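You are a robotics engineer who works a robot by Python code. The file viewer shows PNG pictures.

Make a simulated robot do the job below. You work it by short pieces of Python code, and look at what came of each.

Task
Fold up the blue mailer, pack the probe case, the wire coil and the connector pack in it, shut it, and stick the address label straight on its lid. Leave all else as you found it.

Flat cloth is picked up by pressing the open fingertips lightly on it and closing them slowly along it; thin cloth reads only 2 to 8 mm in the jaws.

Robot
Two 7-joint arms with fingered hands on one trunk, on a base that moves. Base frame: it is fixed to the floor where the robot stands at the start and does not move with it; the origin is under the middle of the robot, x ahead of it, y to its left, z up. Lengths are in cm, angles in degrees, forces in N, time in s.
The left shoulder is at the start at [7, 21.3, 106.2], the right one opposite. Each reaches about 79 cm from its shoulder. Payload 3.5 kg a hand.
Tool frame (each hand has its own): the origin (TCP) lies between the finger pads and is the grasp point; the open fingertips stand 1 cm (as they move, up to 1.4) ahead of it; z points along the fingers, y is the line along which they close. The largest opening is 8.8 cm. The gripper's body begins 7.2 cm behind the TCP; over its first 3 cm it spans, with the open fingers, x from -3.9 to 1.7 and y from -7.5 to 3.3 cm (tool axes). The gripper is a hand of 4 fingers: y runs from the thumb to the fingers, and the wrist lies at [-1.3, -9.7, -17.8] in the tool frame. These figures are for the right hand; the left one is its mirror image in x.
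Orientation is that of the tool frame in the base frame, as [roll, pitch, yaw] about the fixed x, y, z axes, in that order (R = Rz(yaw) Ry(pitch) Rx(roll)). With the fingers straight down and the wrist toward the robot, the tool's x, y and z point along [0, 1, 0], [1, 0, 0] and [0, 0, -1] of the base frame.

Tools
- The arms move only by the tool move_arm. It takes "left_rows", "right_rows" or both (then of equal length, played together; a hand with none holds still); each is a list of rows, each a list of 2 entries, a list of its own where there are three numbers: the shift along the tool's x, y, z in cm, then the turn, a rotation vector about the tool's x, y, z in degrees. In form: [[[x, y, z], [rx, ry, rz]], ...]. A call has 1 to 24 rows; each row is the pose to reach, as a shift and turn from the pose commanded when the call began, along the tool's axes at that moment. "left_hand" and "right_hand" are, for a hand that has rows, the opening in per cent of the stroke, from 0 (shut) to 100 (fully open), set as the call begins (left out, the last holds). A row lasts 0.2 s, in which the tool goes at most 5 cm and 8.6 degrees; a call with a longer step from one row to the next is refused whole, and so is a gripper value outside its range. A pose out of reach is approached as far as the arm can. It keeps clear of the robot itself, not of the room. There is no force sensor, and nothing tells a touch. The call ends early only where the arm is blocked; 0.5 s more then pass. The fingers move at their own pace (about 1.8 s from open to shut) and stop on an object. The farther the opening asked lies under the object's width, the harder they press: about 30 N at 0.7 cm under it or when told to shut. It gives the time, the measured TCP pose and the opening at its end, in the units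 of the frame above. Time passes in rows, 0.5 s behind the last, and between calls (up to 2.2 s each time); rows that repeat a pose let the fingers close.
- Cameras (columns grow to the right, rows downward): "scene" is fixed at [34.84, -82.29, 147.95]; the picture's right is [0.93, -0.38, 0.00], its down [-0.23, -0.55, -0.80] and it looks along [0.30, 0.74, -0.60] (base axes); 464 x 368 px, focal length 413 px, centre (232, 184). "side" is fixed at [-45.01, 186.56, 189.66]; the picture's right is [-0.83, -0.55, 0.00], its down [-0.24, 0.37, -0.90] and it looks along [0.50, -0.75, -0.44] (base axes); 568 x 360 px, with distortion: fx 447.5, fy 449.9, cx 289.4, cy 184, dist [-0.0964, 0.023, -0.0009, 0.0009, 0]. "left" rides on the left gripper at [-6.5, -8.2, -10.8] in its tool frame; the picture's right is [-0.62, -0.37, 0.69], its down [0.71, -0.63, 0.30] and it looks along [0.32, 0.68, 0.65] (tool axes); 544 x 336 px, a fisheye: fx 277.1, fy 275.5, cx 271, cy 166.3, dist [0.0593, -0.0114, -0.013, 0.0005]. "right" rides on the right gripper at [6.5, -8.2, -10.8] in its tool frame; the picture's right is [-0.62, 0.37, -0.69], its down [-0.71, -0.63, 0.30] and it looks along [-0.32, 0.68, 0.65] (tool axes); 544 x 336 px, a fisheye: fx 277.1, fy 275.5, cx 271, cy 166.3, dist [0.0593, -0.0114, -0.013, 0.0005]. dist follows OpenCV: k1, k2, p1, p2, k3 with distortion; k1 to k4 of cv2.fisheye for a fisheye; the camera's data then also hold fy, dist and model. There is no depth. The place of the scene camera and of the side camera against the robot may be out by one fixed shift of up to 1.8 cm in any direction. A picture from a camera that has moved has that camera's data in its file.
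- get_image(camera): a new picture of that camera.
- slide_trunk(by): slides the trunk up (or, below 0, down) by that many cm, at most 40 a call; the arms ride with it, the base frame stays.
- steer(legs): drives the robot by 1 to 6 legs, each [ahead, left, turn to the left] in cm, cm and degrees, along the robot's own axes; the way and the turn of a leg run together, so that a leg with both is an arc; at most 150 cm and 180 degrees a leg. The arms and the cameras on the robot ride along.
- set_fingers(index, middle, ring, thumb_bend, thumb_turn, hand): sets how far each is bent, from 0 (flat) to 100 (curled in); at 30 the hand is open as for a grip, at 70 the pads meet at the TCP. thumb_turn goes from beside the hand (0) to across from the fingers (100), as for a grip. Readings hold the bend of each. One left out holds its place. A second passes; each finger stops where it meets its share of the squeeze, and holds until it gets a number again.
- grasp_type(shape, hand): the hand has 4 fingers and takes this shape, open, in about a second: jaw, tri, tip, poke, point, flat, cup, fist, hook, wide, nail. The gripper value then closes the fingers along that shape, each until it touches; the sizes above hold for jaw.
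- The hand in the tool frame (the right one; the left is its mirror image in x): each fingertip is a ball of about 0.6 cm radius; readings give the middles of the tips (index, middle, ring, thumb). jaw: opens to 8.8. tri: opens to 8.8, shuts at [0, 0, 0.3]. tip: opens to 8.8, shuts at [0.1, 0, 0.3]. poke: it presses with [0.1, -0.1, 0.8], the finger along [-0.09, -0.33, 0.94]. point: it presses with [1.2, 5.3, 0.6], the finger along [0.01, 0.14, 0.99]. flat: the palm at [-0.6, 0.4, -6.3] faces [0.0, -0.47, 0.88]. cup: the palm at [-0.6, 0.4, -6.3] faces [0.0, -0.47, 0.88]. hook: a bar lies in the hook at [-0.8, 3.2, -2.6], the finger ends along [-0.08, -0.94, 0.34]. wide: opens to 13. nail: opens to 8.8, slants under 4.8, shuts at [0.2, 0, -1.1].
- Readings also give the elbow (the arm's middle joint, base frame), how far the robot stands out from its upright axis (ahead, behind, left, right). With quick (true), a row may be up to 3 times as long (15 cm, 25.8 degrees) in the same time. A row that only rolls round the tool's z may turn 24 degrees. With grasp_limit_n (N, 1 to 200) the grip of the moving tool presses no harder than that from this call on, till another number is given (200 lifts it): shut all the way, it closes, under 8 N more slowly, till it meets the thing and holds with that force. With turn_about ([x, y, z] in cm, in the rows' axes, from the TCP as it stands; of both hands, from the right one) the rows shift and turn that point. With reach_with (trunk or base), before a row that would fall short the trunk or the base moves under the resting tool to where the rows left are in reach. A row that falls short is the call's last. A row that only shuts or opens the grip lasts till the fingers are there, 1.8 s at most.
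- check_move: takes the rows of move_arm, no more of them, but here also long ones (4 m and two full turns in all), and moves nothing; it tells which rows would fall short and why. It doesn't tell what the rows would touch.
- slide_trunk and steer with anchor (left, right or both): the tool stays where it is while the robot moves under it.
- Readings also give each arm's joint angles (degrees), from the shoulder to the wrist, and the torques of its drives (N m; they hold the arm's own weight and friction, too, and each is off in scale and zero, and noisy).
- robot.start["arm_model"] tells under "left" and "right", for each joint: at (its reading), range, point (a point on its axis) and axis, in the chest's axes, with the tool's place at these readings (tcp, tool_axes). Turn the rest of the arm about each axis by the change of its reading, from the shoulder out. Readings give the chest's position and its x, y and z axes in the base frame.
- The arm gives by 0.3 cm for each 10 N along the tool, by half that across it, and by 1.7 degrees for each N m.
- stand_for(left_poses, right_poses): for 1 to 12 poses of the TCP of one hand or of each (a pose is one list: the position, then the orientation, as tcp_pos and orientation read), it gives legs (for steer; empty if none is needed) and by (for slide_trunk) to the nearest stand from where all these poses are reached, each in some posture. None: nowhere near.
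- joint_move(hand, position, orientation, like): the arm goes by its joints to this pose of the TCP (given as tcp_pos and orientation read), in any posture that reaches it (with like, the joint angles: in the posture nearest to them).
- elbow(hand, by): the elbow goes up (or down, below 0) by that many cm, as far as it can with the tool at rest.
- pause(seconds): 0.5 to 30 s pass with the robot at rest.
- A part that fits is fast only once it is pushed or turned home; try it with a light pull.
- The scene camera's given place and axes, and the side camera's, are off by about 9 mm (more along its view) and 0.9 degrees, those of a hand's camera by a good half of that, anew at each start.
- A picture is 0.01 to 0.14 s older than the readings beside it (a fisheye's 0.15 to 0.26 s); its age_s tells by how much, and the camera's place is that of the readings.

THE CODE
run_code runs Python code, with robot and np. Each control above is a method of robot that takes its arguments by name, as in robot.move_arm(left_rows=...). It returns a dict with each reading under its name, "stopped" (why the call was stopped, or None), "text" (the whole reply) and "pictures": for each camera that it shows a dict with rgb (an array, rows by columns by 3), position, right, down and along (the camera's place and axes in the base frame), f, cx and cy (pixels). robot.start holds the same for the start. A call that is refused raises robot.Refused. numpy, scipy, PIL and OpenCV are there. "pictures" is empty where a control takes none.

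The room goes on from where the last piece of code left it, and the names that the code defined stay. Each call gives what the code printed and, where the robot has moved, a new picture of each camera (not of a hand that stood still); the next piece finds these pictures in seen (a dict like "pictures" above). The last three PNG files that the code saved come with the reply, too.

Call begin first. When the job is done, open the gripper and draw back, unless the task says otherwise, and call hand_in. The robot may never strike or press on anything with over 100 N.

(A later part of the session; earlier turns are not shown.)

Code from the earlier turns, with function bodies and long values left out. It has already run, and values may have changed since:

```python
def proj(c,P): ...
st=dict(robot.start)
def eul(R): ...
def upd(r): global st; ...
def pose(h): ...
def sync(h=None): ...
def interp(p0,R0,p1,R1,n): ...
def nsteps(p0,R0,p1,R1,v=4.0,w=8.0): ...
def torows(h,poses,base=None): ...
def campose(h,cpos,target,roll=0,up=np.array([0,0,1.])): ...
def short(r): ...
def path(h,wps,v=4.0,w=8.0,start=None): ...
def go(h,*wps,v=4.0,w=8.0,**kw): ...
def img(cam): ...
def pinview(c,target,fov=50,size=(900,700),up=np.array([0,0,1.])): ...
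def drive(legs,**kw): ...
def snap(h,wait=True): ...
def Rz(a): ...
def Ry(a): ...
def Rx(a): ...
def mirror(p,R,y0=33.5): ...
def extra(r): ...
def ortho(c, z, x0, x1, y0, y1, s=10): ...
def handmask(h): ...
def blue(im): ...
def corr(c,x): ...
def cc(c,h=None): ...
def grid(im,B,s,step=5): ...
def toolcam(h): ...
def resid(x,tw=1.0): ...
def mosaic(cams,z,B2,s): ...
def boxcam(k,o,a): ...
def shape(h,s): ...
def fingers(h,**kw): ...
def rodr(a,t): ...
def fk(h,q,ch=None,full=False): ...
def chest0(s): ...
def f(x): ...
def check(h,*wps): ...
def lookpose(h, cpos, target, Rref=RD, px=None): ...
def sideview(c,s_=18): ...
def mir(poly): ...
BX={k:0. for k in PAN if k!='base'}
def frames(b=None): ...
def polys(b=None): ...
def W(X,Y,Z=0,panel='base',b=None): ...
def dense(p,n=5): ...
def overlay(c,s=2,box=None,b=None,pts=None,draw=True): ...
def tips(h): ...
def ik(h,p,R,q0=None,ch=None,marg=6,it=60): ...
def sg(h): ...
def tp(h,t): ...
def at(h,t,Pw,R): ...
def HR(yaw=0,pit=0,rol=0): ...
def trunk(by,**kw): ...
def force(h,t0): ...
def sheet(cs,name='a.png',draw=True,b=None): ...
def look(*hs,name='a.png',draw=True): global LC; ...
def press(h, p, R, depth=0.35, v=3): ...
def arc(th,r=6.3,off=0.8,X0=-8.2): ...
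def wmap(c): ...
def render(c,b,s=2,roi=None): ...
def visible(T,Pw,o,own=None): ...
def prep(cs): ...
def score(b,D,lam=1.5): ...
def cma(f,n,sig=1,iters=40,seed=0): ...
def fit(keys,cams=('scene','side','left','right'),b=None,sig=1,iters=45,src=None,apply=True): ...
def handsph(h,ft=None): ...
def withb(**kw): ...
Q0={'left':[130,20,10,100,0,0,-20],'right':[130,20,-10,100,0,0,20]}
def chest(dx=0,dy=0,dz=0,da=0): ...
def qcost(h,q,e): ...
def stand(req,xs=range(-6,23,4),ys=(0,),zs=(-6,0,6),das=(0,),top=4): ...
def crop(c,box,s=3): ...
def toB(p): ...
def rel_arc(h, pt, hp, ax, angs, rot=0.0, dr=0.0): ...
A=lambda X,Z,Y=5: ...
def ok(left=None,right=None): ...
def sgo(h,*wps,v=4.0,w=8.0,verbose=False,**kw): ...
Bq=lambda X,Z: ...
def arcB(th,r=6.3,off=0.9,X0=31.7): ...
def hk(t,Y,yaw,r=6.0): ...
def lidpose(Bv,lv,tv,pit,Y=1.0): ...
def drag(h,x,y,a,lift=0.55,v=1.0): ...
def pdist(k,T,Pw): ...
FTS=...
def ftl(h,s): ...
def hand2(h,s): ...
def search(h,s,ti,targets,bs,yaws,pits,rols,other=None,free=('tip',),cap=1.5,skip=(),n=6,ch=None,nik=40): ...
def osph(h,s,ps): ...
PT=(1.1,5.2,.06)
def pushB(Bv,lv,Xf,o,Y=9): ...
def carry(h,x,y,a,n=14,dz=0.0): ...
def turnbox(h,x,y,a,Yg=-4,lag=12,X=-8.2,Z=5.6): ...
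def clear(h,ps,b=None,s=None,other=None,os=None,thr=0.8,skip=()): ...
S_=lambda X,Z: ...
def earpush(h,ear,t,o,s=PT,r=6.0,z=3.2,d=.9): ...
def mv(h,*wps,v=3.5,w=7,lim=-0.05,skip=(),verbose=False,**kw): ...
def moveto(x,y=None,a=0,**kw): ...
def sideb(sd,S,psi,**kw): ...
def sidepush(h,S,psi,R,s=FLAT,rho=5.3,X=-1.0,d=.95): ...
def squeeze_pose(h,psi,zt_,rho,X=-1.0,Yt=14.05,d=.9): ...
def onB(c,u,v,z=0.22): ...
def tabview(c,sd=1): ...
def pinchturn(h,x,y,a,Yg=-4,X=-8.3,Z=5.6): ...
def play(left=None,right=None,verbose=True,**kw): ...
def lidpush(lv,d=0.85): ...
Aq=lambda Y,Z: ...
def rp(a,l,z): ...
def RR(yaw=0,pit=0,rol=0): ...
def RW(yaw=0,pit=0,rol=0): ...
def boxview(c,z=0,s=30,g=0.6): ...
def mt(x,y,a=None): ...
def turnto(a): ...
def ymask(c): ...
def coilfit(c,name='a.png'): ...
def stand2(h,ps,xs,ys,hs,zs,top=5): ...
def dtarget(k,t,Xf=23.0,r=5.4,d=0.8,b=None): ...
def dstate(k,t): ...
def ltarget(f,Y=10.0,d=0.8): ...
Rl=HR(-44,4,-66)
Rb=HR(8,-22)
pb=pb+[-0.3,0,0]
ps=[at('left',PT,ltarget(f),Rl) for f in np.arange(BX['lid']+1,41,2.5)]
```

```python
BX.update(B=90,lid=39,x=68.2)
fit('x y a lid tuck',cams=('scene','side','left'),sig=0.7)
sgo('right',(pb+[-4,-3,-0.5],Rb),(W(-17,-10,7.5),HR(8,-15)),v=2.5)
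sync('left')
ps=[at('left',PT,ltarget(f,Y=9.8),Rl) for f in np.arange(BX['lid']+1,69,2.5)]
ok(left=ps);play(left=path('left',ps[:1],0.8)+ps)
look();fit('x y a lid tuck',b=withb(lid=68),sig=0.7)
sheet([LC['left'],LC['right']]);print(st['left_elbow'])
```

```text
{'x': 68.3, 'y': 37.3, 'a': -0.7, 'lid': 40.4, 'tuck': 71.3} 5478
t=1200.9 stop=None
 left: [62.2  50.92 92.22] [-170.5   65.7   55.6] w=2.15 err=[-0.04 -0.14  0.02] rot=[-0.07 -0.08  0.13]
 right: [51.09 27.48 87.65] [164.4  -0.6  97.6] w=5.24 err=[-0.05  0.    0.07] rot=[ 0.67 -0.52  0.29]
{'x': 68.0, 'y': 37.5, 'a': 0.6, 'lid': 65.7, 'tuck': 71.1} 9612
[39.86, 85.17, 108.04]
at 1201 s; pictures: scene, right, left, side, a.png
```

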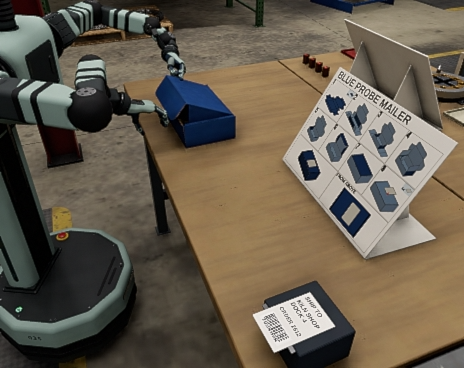

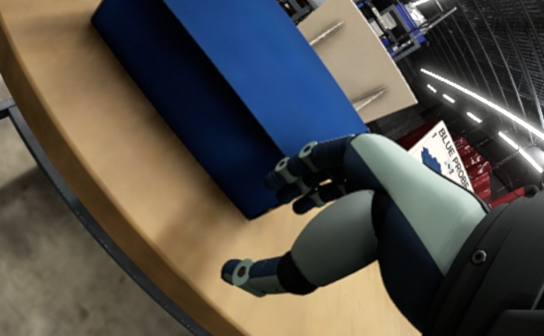

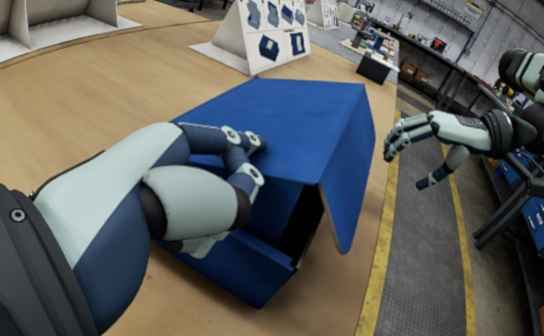

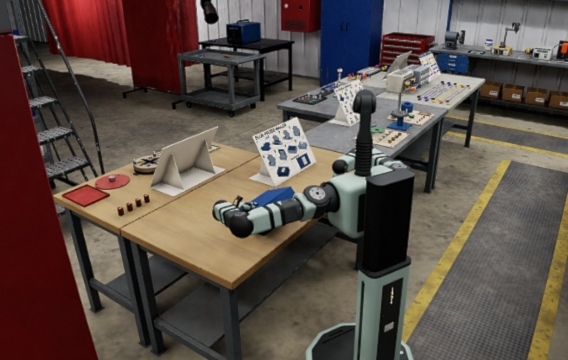

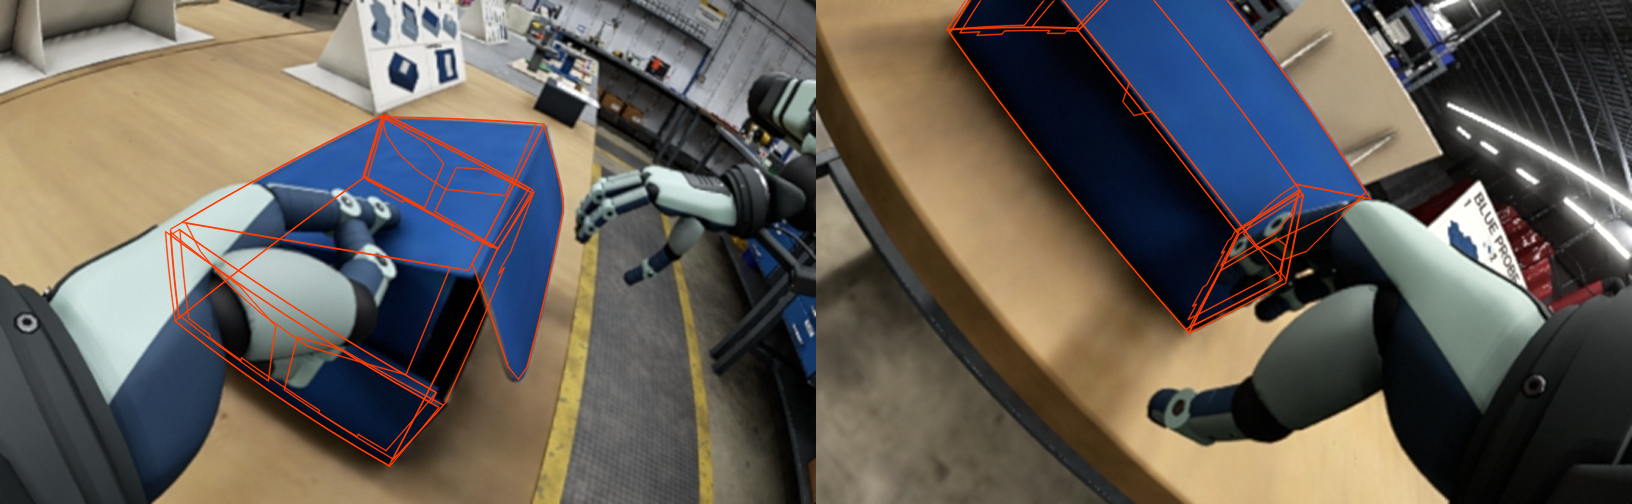

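```python
ps=[at('left',PT,W(27.7,9.8,-0.9,'lid',withb(lid=f)),Rl) for f in np.arange(64,27,-4)]
play(left=ps,verbose=False)
look();fit('x y a lid tuck',b=withb(lid=40),sig=0.8)
sheet([LC['left'],LC['right']])
def camat(h,p,R):
    c=dict(toolcam(h));return c
tc=toolcam('left')
for o in [(-44,4,-66),(-30,0,-66),(-20,8,-56),(-44,20,-50),(-48,36,-24),(-30,20,-60),(-60,10,-66),(-13,8,-56)]:
    p,R=at('left',PT,W(9.25,8.8,5.6),HR(*o))
    q,e=ik('left',p,R,q0=np.array(st['left_joint angles']),it=60)
    px=proj(tc,(np.array([W(-8.2,12,7.8),W(-8.2,0,7.8)])-p)@R)
    print(o,round(qcost('left',q,e),1),q.round().astype(int),px.round().tolist(),clear('left',[(p,R)]*2,[withb(lid=40),withb(lid=70)],None,thr=1.0))
```

```text
{'x': 67.9, 'y': 37.1, 'a': 0.8, 'lid': 42.0, 'tuck': 71.2} 7402
(-44, 4, -66) 0.2 [ 87  67  58  65 -11 -65 -29] [[505.0, 287.0], [475.0, 181.0]] SL/th:0.0@0 B/tip0:0.2@0 B/f1:0.3@1 eBL/th:0.3@0 B/th:0.4@1 B/tip3:0.4@1 eBL/f1:0.5@1 SL/f1:0.5@1 spL/th:0.6@1 B/f0:0.8@0 eBL/tip3:0.8@1 SL/f2:0.8@0
(-30, 0, -66) 0.0 [ 94  75  46  83 -20 -43 -26] [[517.0, 329.0], [503.0, 212.0]] B/f1:-0.6@1 eBL/f1:-0.6@0 SL/th:-0.6@0 B/tip3:-0.5@0 SL/f1:-0.5@1 eBL/th:-0.2@1 SL/f2:-0.1@1 eBL/tip3:0.1@1 B/tip0:0.2@0 B/th:0.2@1 eBL/f2:0.2@0 spL/th:0.2@1
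(-20, 8, -56) 0.0 [109  83  48  99  11 -24 -33] [[471.0, 393.0], [525.0, 238.0]] eBL/f1:-0.8@1 spL/th:-0.8@1 B/tip3:-0.6@1 SL/f1:-0.6@0 SL/th:-0.6@0 B/f1:-0.5@1 IL/f1:-0.5@0 IL/th:-0.4@0 lid/tip3:-0.2@1 eBL/th:-0.2@1 dL/tip3:-0.2@1 SL/f2:-0.1@0
(-44, 20, -50) 0.0 [111  60  46  68  34 -58 -51] [[490.0, 293.0], [495.0, 154.0]] B/tip0:0.2@0 B/f1:0.5@1 B/tip3:0.6@0 lid/tip3:0.6@0 B/th:0.7@1 SL/f1:0.7@1 SL/th:0.7@0 lid/th:0.8@0 eBL/f1:0.8@1 spL/th:0.8@0 B/f0:0.9@1 eBL/th:1.0@1
(-48, 36, -24) 1.8 [118  34  30  57  55 -60 -69] [[509.0, 237.0], [515.0, 69.0]] B/tip0:0.3@1 B/f0:0.9@1
(-30, 20, -60) 0.0 [109  73  50  83  21 -45 -30] [[446.0, 364.0], [488.0, 230.0]] B/f1:-0.6@0 SL/f1:-0.5@1 eBL/f1:-0.4@1 SL/th:-0.2@0 spL/th:-0.2@1 B/tip3:-0.1@0 B/th:0.0@0 lid/tip3:-0.0@0 IL/f1:0.1@1 B/tip0:0.2@0 eBL/th:0.2@1 SL/f2:0.2@1
(-60, 10, -66) 37.8 [ 95  57  54  53  26 -84 -58] [[484.0, 245.0], [444.0, 146.0]] B/tip0:0.2@0
(-13, 8, -56) 0.0 [110  86  48 105  10 -14 -30] [[440.0, 427.0], [529.0, 267.0]] spL/th:-0.8@1 eBL/f1:-0.7@1 SL/f1:-0.7@0 IL/f1:-0.7@1 IL/th:-0.6@1 dL/th:-0.4@1 B/tip3:-0.3@0 SL/f2:-0.3@1 SL/th:-0.3@1 dL/tip3:-0.3@1 eBL/th:-0.2@1 lid/th:-0.1@1
at 1204 s; pictures: scene, left, side, a.png
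```

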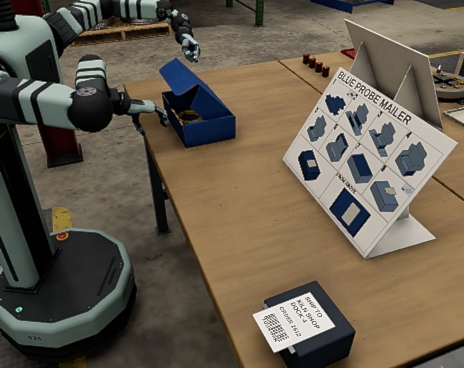

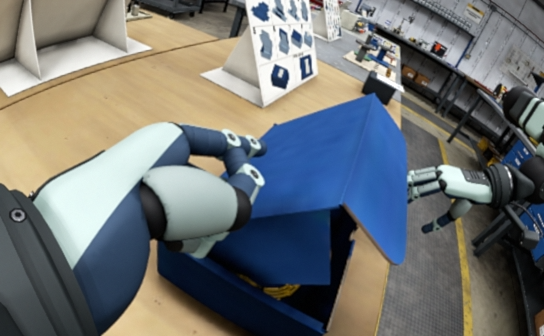

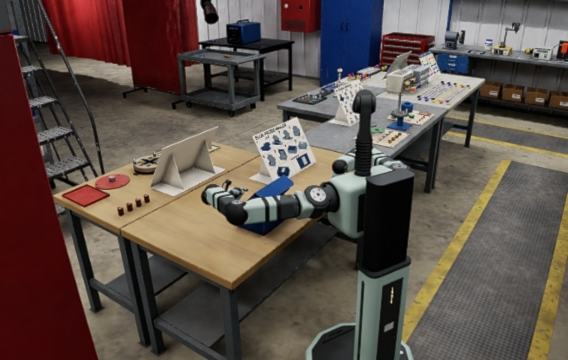

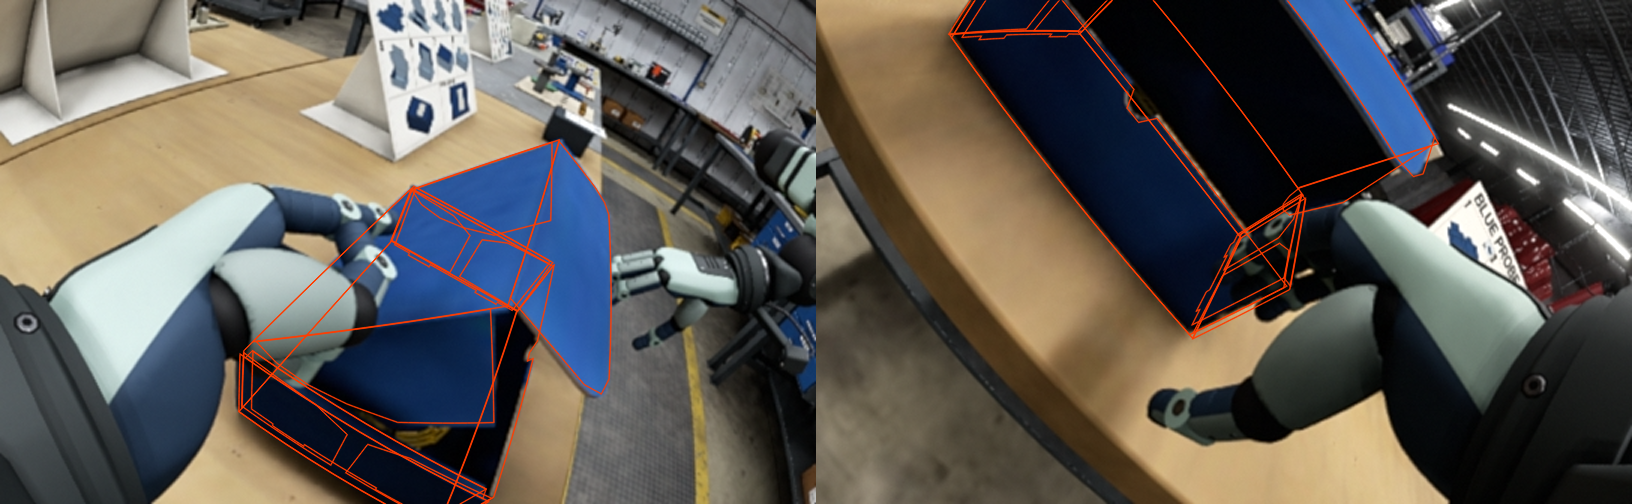

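```python
from scipy.optimize import brentq
FTS['v']=[[0.5,4.2,0.25],[-0.9,4.25,0.33],[-2.3,4.25,0],[0,-4.35,0.2]]
def vpose(f,t,s=4.8,Y=6.0,gap=0.1,ft=None,dth=0.8):
    ft=np.array(FTS['v'] if ft is None else ft);b=withb(lid=f,tuck=t)
    T=W(31.7+s,Y,-dth,'tuck',b);d=ft[1]-ft[3];D=np.hypot(d[1],d[2])
    F=lambda u:W(31.7-u,Y,-0.78-gap,'lid',b)
    u=brentq(lambda u:np.linalg.norm(F(u)-T)-D,-1,14)
    e=toB(F(u))-toB(T);pit=-np.degrees(np.arctan2(e[2],e[0]))-np.degrees(np.arctan2(d[2],d[1]))
    R=HR(0,pit);return (T-R@ft[3],R),b,u,pit
seq=[(42,71),(45,82),(48,94),(52,106),(58,107),(64,107),(68,104)]
for f,t in seq:
    ps_,b,u,pit=vpose(f,t);q,e=ik('right',*ps_,q0=Q0['right'],it=60)
    print(f,t,round(u,1),round(pit),toB(W(38.9,0,0,'tuck',b)).round(1),q.round().astype(int),clear('right',ps_,b,'v',thr=0.7))
```

```text
42 71 4.6 10 [-9.1 -0.  16.7] [106 -17 105  53  78   5 -47] tuck/tip3:-0.1@0 lid/tip1:0.0@0 lid/tip0:0.1@0 lid/tip2:0.3@0
45 82 5.1 4 [-8.8  0.  14.6] [105 -17 101  71  78  19 -31] tuck/tip3:-0.1@0 lid/tip1:0.0@0 lid/tip0:0.1@0 lid/tip2:0.3@0
48 94 6.0 -1 [-8.1  0.  12.6] [101 -17 102  74  78  28 -31] tuck/tip3:-0.1@0 lid/tip1:0.0@0 lid/tip0:0.1@0 lid/tip2:0.3@0 tuck/th:0.5@0
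52 106 7.0 -5 [-7.   0.  10.8] [ 96 -17 104  76  78  37 -33] tuck/tip3:-0.1@0 lid/tip1:0.0@0 lid/tip0:0.1@0 lid/tip2:0.3@0 tuck/th:0.3@0
58 107 7.1 -10 [-7.2  0.   9.1] [ 91 -17 104  80  78  47 -32] tuck/tip3:-0.1@0 lid/tip1:0.0@0 lid/tip0:0.1@0 lid/tip2:0.3@0 tuck/th:0.3@0
64 107 7.1 -16 [-7.2 -0.   7.5] [ 88 -17 101  83  76  55 -31] tuck/tip3:-0.1@0 lid/tip1:0.0@0 lid/tip0:0.1@0 lid/tip2:0.3@0 tuck/th:0.3@0
68 104 6.8 -21 [-7.5  0.   6.5] [ 64 -17 116  88  65  81 -64] tuck/tip3:-0.1@0 lid/tip1:0.0@0 lid/tip0:0.1@0 lid/tip2:0.3@0 tuck/th:0.3@0 F/tip3:0.6@0
at 1204 s; pictures: none, as the robot has not moved
```

```python
def stand3(req,xs,ys,hs,zs,top=5):
    x0,y0,a0=st['robot x, y, heading'];z0=st['chest position'][2];res=[]
    for x in xs:
      for y in ys:
        for a in hs:
          for z in zs:
            ch=chest(x-x0,y-y0,z-z0,a-a0);tot=0;qs=[]
            for h,ps in req.items():
                q=Q0[h];cs=[];q4=[]
                for p,R in ps:
                    q,e=ik(h,p,R,q0=q,ch=ch,it=35);cs.append(qcost(h,q,e));qs.append(q.round().astype(int).tolist());q4.append(q[3])
                tot+=max(cs)+0.02*max(0,80-min(q4))+0.02*max(0,max(q4)-118)
            res.append((round(float(tot),2),x,y,a,z,qs))
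    res.sort(key=lambda r:r[0])
    for r in res[:top]: print(r)
Rs=HR(-44,20,-50);bs=at('left',PT,W(9.25,9.3,5.6),Rs)
stand3({'left':[bs],'right':[vpose(42,71)[0],vpose(68,104)[0],(W(-8,2,8.5),HR(0,-25))]},(10,15,20),(44,52,60),(-40,-28,-16),(104,111))
```

```text
(3.85, 15, 52, -28, 111, [[127, 48, 8, 90, -16, -42, -15], [141, -17, 58, 87, 38, -22, -5], [126, -15, 62, 112, 52, 40, 9], [120, -10, 59, 125, 62, 56, 18]])
(3.97, 10, 60, -28, 111, [[111, 38, 24, 70, -16, -46, -5], [140, -17, 39, 78, 21, -30, -8], [130, -8, 44, 107, 25, 34, -8], [125, 2, 40, 119, 16, 50, -20]])
(3.99, 20, 60, -40, 111, [[145, 56, -8, 109, -12, -27, -17], [147, -17, 54, 94, 24, -22, -7], [131, -12, 56, 120, 32, 42, -5], [123, 0, 49, 130, 21, 58, -22]])
(4.19, 15, 60, -40, 111, [[137, 55, -2, 96, -13, -35, -14], [125, -17, 75, 71, 58, -16, -34], [110, -3, 71, 106, 41, 41, -29], [107, 8, 63, 118, 25, 53, -41]])
(4.29, 10, 60, -28, 104, [[122, 39, 22, 74, -12, -50, -3], [147, -17, 37, 73, 17, -41, -6], [142, -6, 46, 109, 25, 24, -5], [137, 5, 45, 122, 23, 40, -13]])
at 1204 s; pictures: none, as the robot has not moved
```

```python
mv('left',at('left',PT,W(9,16,16),Rs),lim=0.3)
mv('right',(W(-16,-6,14),HR(5,-10)),lim=0.5)
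x0,y0,a0=st['robot x, y, heading'];d=Rz(-a0)@np.array([13-x0,56-y0,0])
drive([[float(d[0]),float(d[1]),0]],anchor='both')
print(st['left_joint angles'],st['right_joint angles'],st['left_elbow'],st['right_elbow'])
look();fit('x y a lid tuck',sig=0.6)
mv('left',at('left',PT,W(11,13,9),Rs),at('left',PT,W(10.6,9.3,5.6),Rs),v=2.5,lim=0.3);sync('left')
look();fit('x y a B lid tuck',sig=0.5,apply=False)
sheet([LC['left'],LC['right']]);print([toB(t).round(1).tolist() for t in tips('left')])
```

```text
t=1211.2 stop=None
 left: [73.65 57.24 96.94] [-150.1   45.9   68.8] w=2.11 err=[0. 0. 0.] rot=[0. 0. 0.]
 right: [52.08 31.26 94.17] [169.4  -0.1  95.1] w=5.24 err=[0. 0. 0.] rot=[0. 0. 0.] [13.74, 56.68, -26.3]
[126.8, 58.4, 47.9, 82.6, 40.2, -52.1, -37.4] [105.3, 42.8, 93.2, 138.1, 69.3, 27.0, -28.1] [53.65, 87.62, 118.46] [22.99, 8.12, 115.95]
{'x': 67.8, 'y': 37.3, 'a': 0.3, 'lid': 41.8, 'tuck': 71.3} 9166
{'x': 68.3, 'y': 37.4, 'a': 0.4, 'B': 93.0, 'lid': 39.0, 'tuck': 72.8} 13931
[[10.9, 9.0, 5.5], [10.7, 16.0, 9.1], [11.2, 17.2, 8.6], [11.2, 11.8, 7.8]]
at 1214 s; pictures: scene, right, left, side, a.png
```

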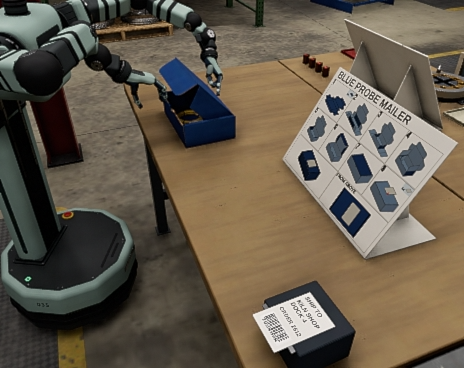

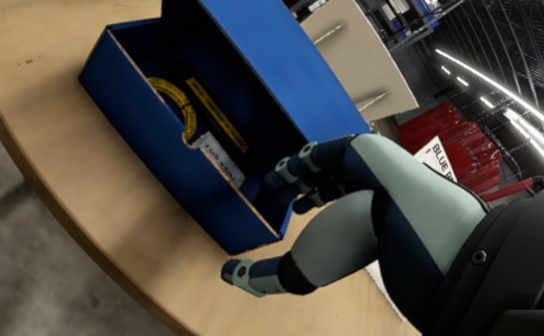

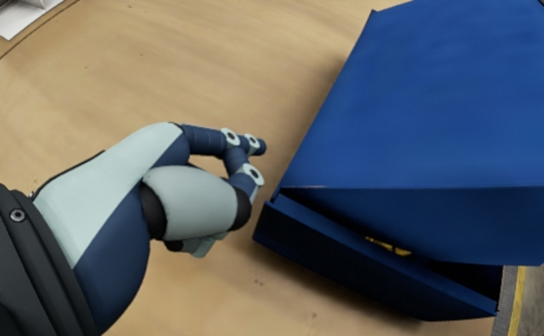

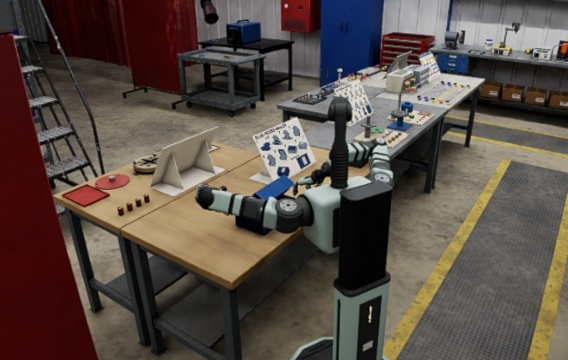

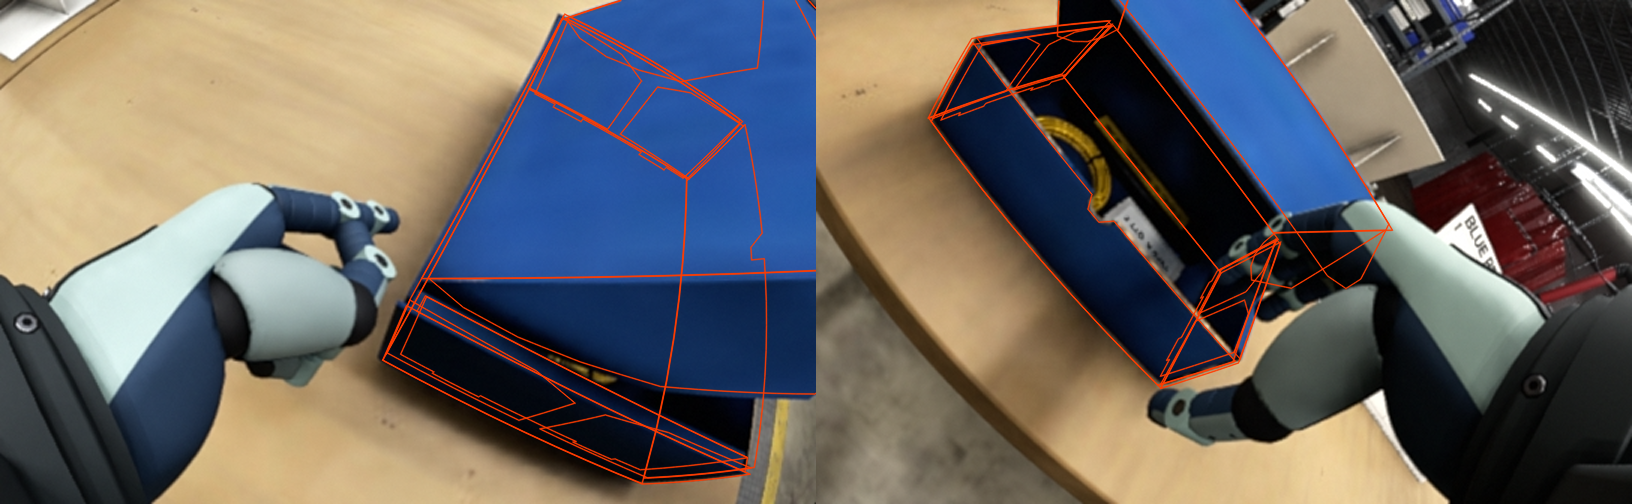

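```python
go('left',at('left',PT,W(9.3,9.3,5.6),Rs),v=.7,verbose=False)
BX.update(x=68.05,y=37.35,a=0.4)
(p1,R1),b,u,pit=vpose(42,71,s=4.8)
mv('right',(W(-14,2,22),HR(3,0)),(p1+[-3,0,5],R1),(p1+[0,0,2],R1),right_hand=83,lim=0.5);sync('right')
print(st['right_fingertips'],st['right_joint angles'],st['right_elbow'])
print([toB(t).round(1).tolist() for t in tips('left')])
look();sheet([LC['left'],LC['right']])
```

```text
[[0.54, 4.32, 0.3], [-0.98, 4.25, 0.42], [-2.3, 4.17, 0.11], [0.03, -4.33, 0.19]] [125.3, -4.6, 77.7, 77.2, 67.4, -13.5, -29.7] [34.37, 28.45, 125.85]
[[9.2, 9.4, 5.8], [9.0, 16.4, 9.4], [9.5, 17.6, 8.8], [9.5, 12.2, 8.3]]
at 1219 s; pictures: scene, right, left, side, a.png
```

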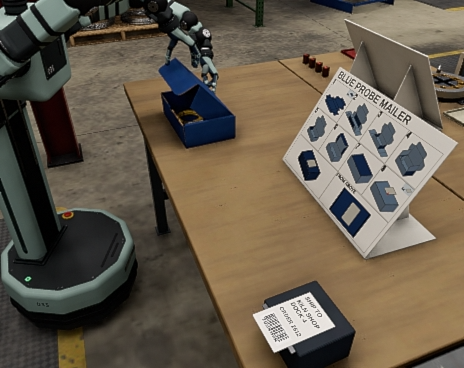

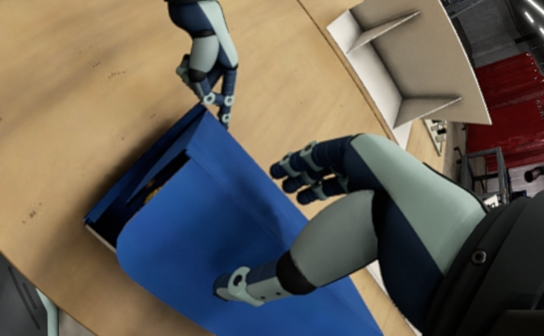

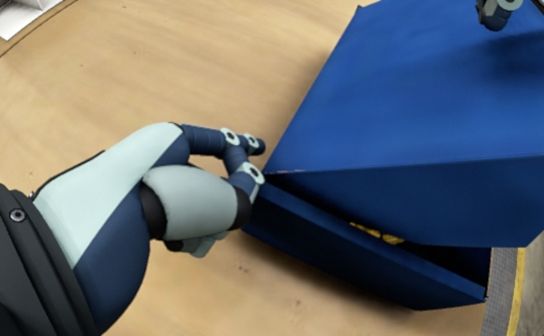

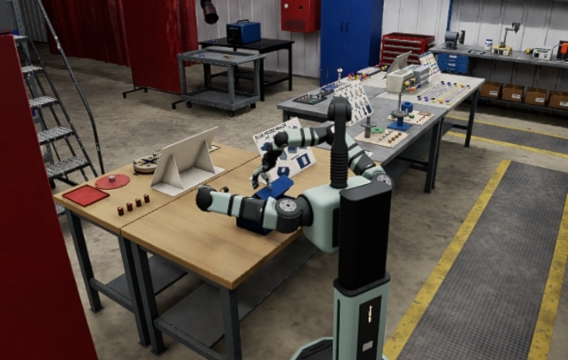

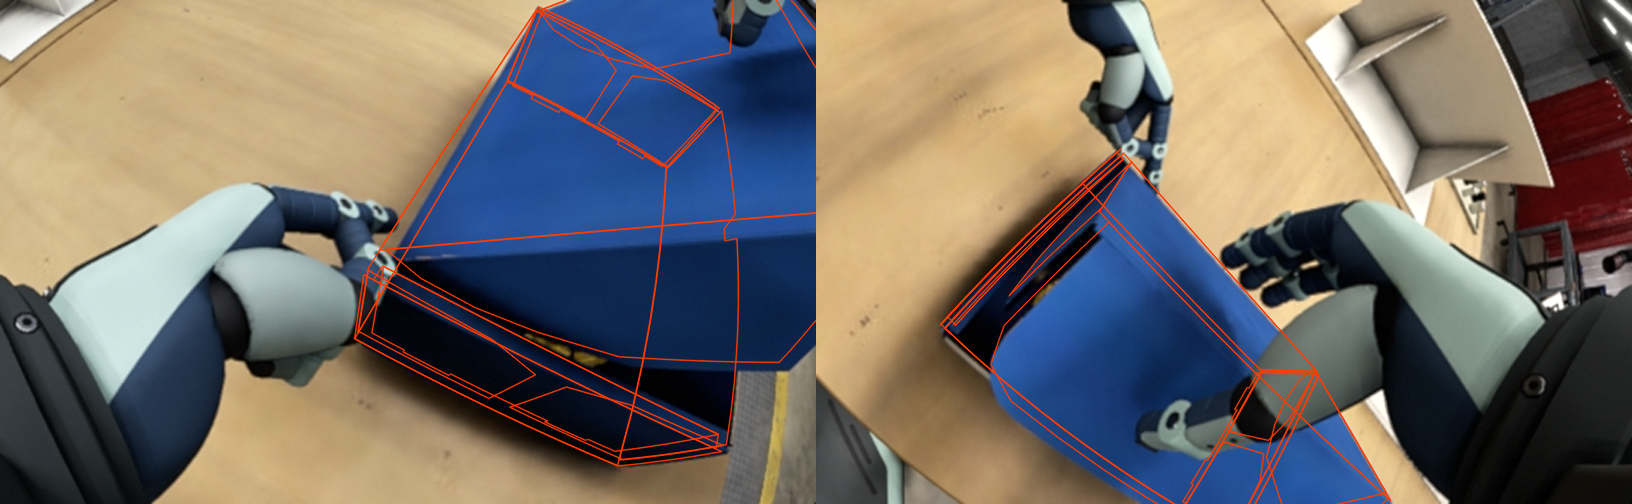

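```python
fit('x y a lid tuck',sig=0.8,apply=False)
fit('x y a lid tuck',cams=('scene','side','right'),sig=0.8,apply=False)
fit('x y a lid tuck',cams=('scene','side'),sig=0.8,apply=False)
t=fit('x y a B lid tuck',sig=0.8,apply=False)
sheet([LC['left'],LC['right']],b=t)
sheet([LC['scene']],'b.png',b=t)
```

```text
{'x': 67.7, 'y': 37.3, 'a': 1.5, 'lid': 41.8, 'tuck': 70.6} 16297
{'x': 67.8, 'y': 37.1, 'a': 0.9, 'lid': 42.1, 'tuck': 68.4} 7871
{'x': 67.8, 'y': 37.2, 'a': 1.1, 'lid': 41.3, 'tuck': 70.7} 3096
{'x': 68.0, 'y': 37.3, 'a': 1.5, 'B': 92.4, 'lid': 39.3, 'tuck': 71.6} 16368
at 1219 s; pictures: a.png, b.png
```

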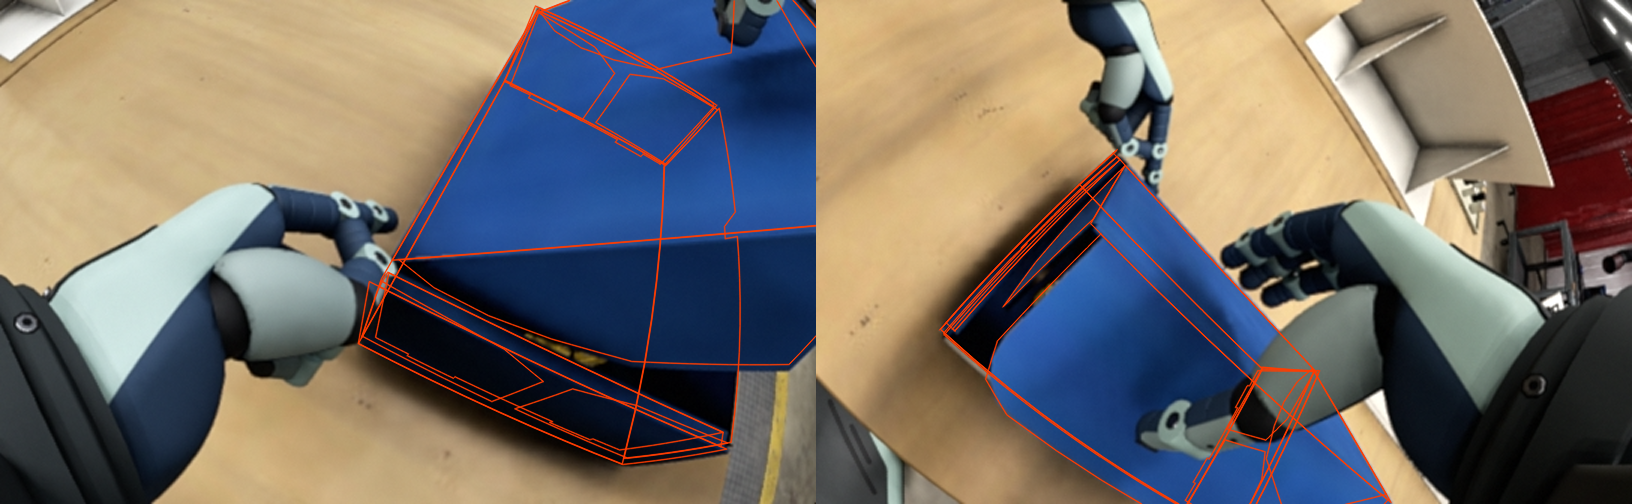

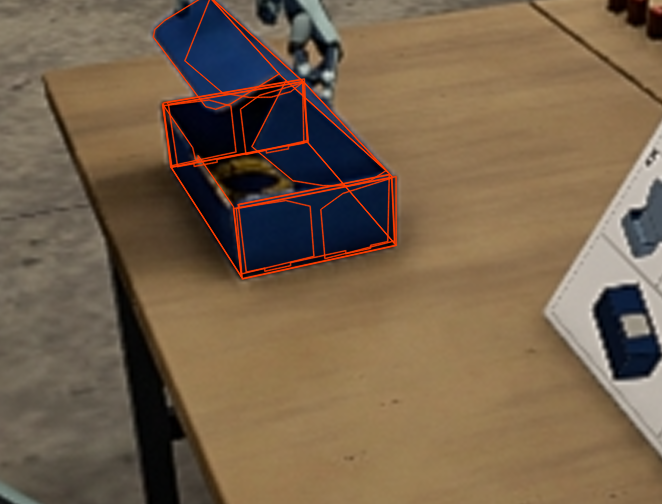

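```python
BX.update(x=67.8,y=37.25,a=1.2,B=90,lid=41.8,tuck=70.5)
def vseq(pts,n):
    pts=np.array(pts,float);out=[]
    for a,b in zip(pts[:-1],pts[1:]):
        for k in range(1,n+1): f,t=a+(b-a)*k/n;out.append(vpose(f,t)[0])
    return out
p0=vpose(42,70.5)[0]
go('right',(p0[0]+[0,0,.6],p0[1]),v=1,verbose=False);sync('right')
ps=path('right',[p0],.6)+vseq([(42,70.5),(45,82),(48,94),(52,106)],4)
ok(right=ps);play(right=ps)
look();fit('x y a lid tuck',b=withb(lid=52,tuck=104),sig=0.8)
sheet([LC['scene'],LC['right']])
print(toB(W(38.9,0,0,'tuck')),st['right_fingertips'])
```

```text
t=1222.5 stop=None
 left: [73.7  50.97 86.92] [-150.8   46.3   68.6] w=2.32 err=[-0.08  0.22  0.21] rot=[-0.32 -0.11 -0.18]
 right: [64.99 43.16 94.1 ] [175.5  -0.5  91.3] w=7.45 err=[-0.13 -0.04  0.17] rot=[0.5  0.01 0.1 ]
{'x': 68.3, 'y': 37.2, 'a': 0.0, 'lid': 53.8, 'tuck': 99.3} 15193
[-7.89 -0.   10.65] [[0.54, 4.32, 0.3], [-0.98, 4.25, 0.42], [-2.3, 4.17, 0.11], [0.01, -4.26, 0.21]]
at 1223 s; pictures: scene, right, side, a.png
```

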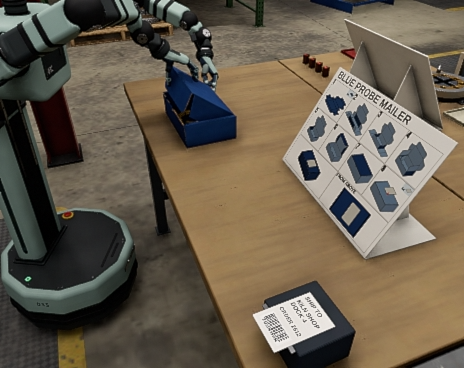

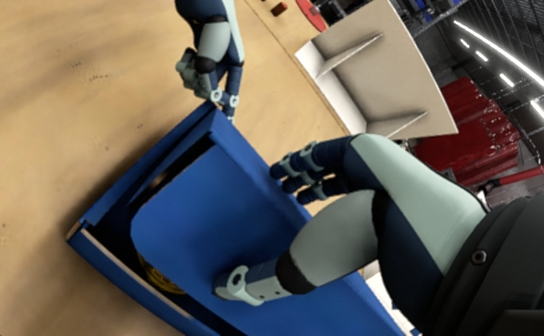

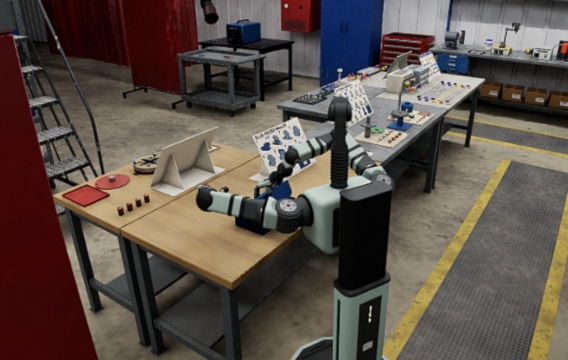

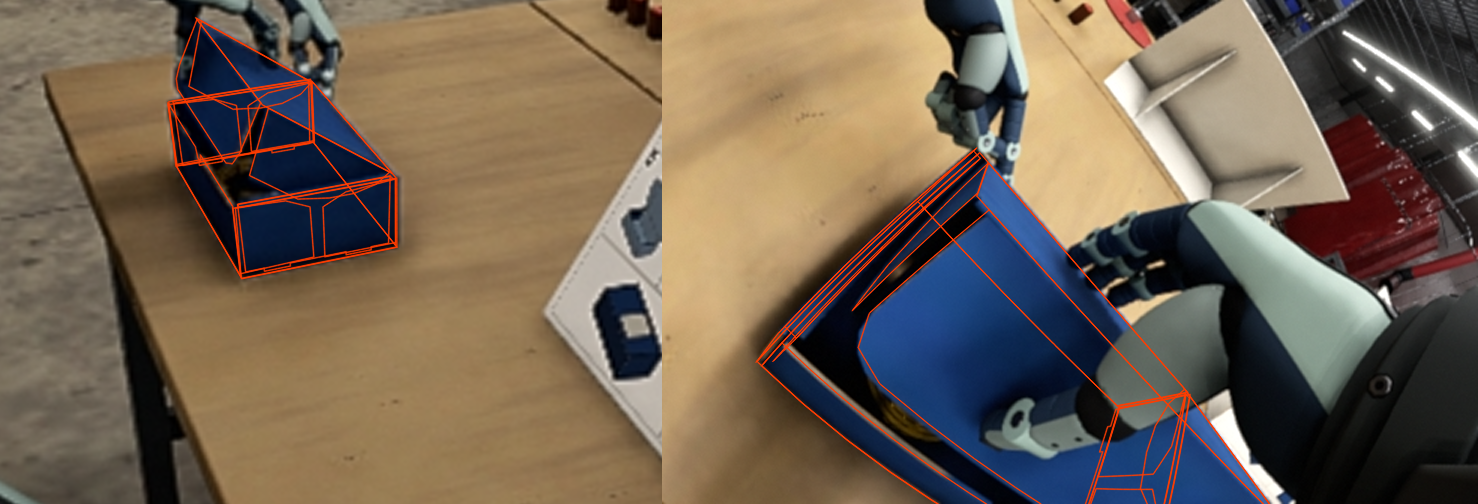

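```python
ps=path('right',[vpose(54,103)[0]],.3,2)+vseq([(54,103),(56,107.5),(60,108)],3)
ok(right=ps);play(right=ps)
look();fit('x y a lid tuck',b=withb(lid=60,tuck=106),sig=0.6)
sheet([LC['left'],LC['right']])
print(toB(W(38.9,0,0,'tuck')),st['right_fingertips'])
```

```text
t=1225.0 stop=None
 left: [73.7  51.02 87.03] [-151.    46.2   68.5] w=2.31 err=[-0.08  0.27  0.32] rot=[-0.28 -0.28 -0.14]
 right: [65.11 43.16 92.49] [168.   -0.3  90.4] w=7.23 err=[-0.04 -0.03  0.19] rot=[0.3  0.31 0.36]
{'x': 68.4, 'y': 37.3, 'a': 0.2, 'lid': 60.6, 'tuck': 121.3} 13548
[-5.41 -0.    8.3 ] [[0.54, 4.32, 0.3], [-0.98, 4.25, 0.42], [-2.3, 4.17, 0.11], [0.02, -4.26, 0.26]]
at 1225 s; pictures: scene, right, side, a.png
```

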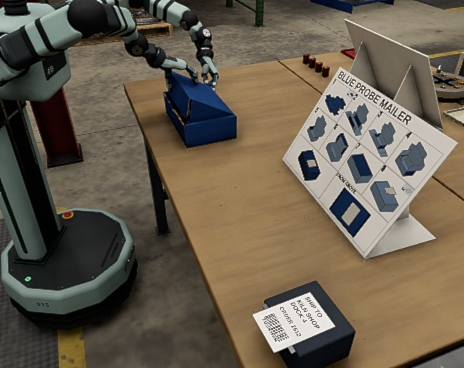

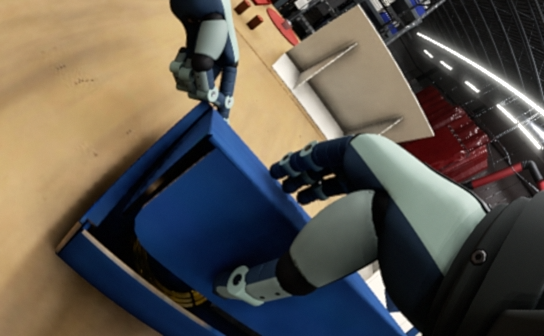

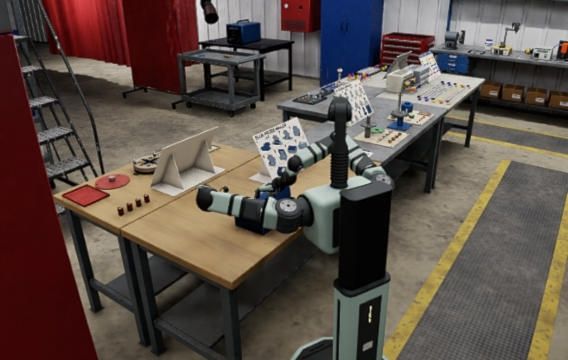

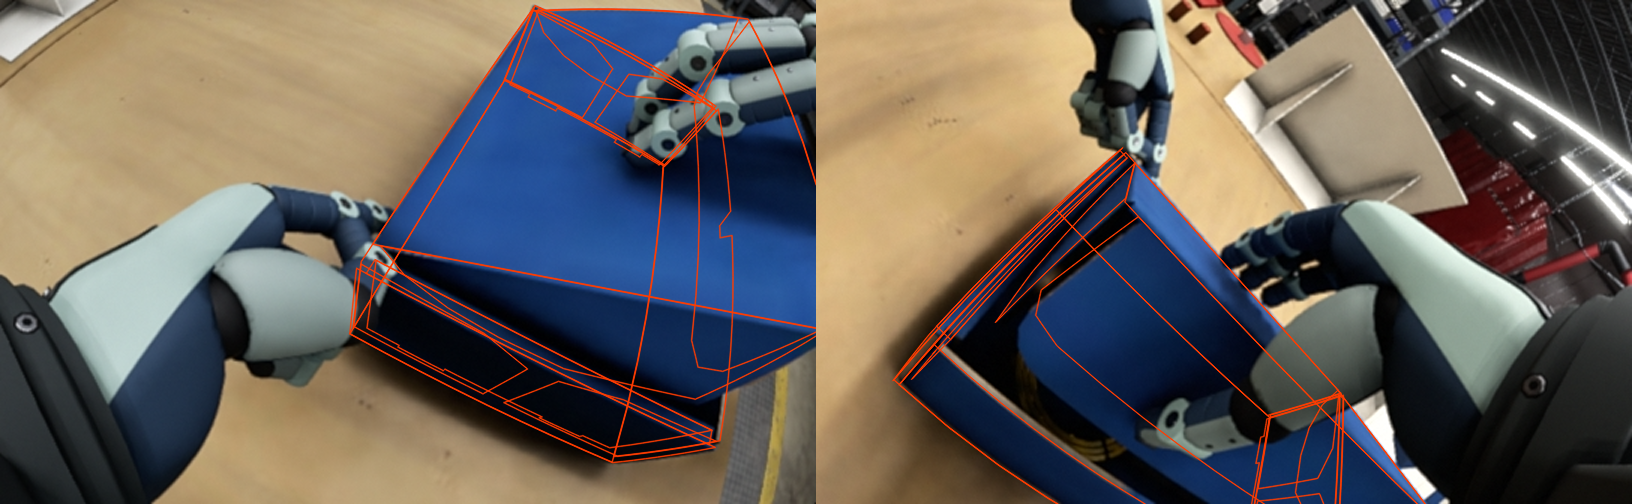

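```python
BX.update(tuck=107,lid=60.3,x=68.3,y=37.2,a=0.1)
sheet([LC['right']],'b.png')
ps=vseq([(60,108),(64,107),(68.5,104.5)],4)
ok(right=ps);play(right=ps)
look();BX.update(lid=68.5,tuck=103.5)
sheet([LC['scene'],LC['right']])
print(st['right_fingertips'],[toB(t).round(1).tolist() for t in tips('right')])
```

```text
t=1227.6 stop=None
 left: [73.75 51.05 87.02] [-150.9   46.3   68.7] w=2.23 err=[-0.03  0.3   0.31] rot=[-0.35 -0.18 -0.01]
 right: [64.42 43.26 90.78] [159.   -0.7  90.6] w=7.45 err=[0.12 0.07 0.1 ] rot=[0.7  0.12 0.5 ]
[[0.51, 4.11, 0.25], [-1.03, 4.2, 0.26], [-2.3, 3.85, -0.06], [-0.09, -4.05, 0.25]] [[0.1, 6.6, 12.0], [0.2, 5.1, 12.0], [-0.3, 3.8, 12.1], [-7.6, 6.0, 9.0]]
at 1228 s; pictures: scene, right, side, b.png, a.png
```

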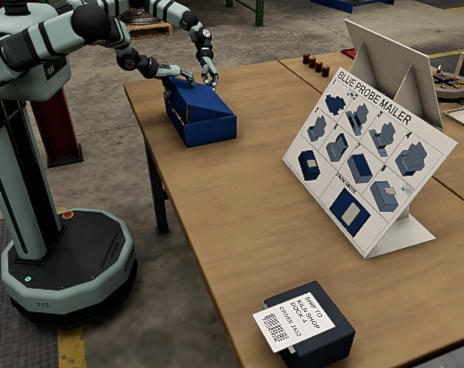

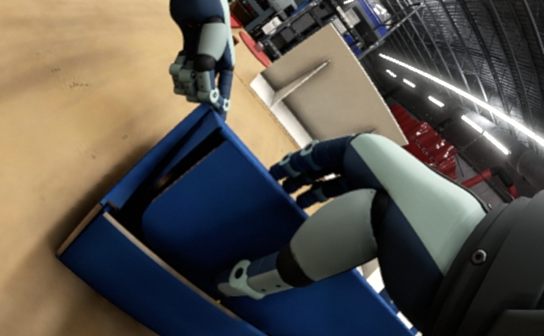

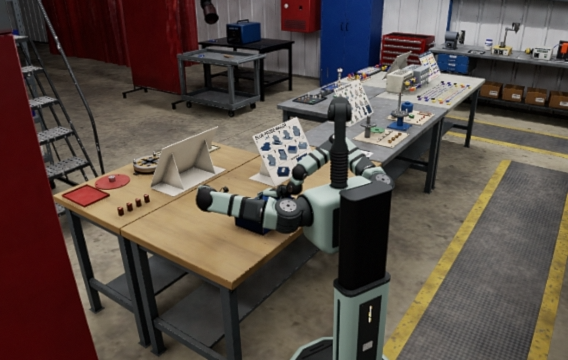

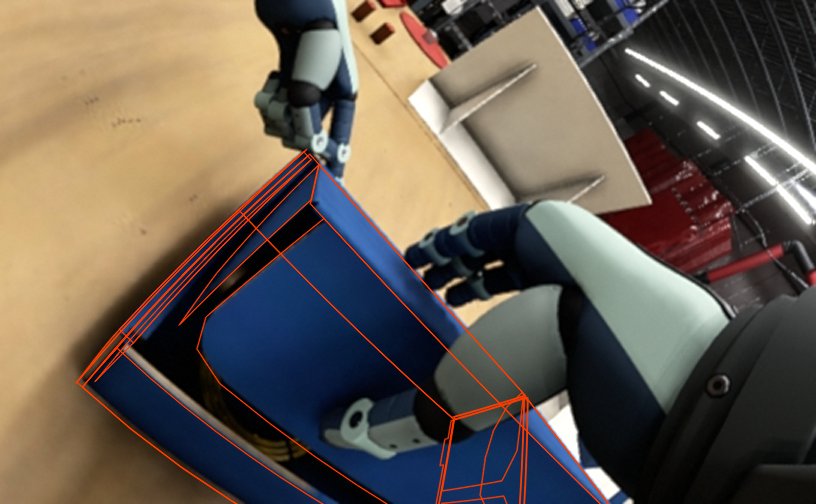

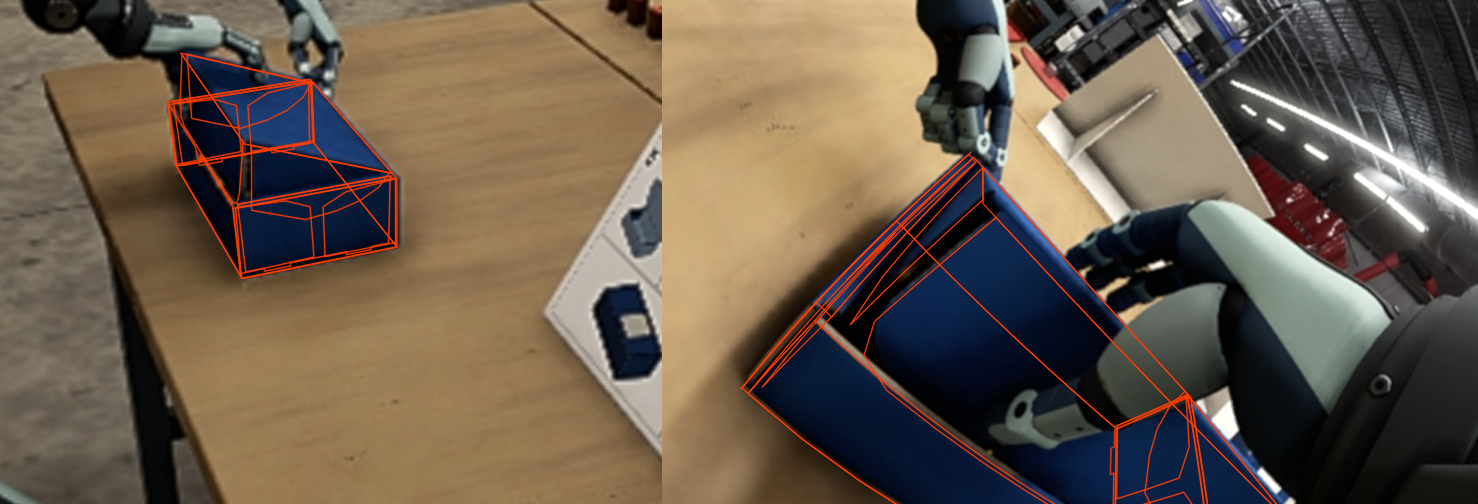

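```python
print(st['right_bend'])
b=st['right_bend']
fingers('right',thumb_bend=b[3]-16)
print(st['right_bend'],st['right_fingertips'],[toB(t).round(1).tolist() for t in tips('right')])
look();BX.update(tuck=100)
sheet([LC['scene'],LC['right']])
```

```text
[38.0, 37.0, 41.0, 35.0, 99.0]
[38.0, 37.0, 41.0, 36.0, 99.0] [[0.51, 4.11, 0.25], [-1.03, 4.2, 0.26], [-2.3, 3.85, -0.06], [-0.16, -5.15, 0.0]] [[0.0, 6.6, 11.9], [0.1, 5.1, 12.0], [-0.3, 3.8, 12.1], [-8.7, 5.9, 8.8]]
at 1230 s; pictures: scene, right, side, a.png
```

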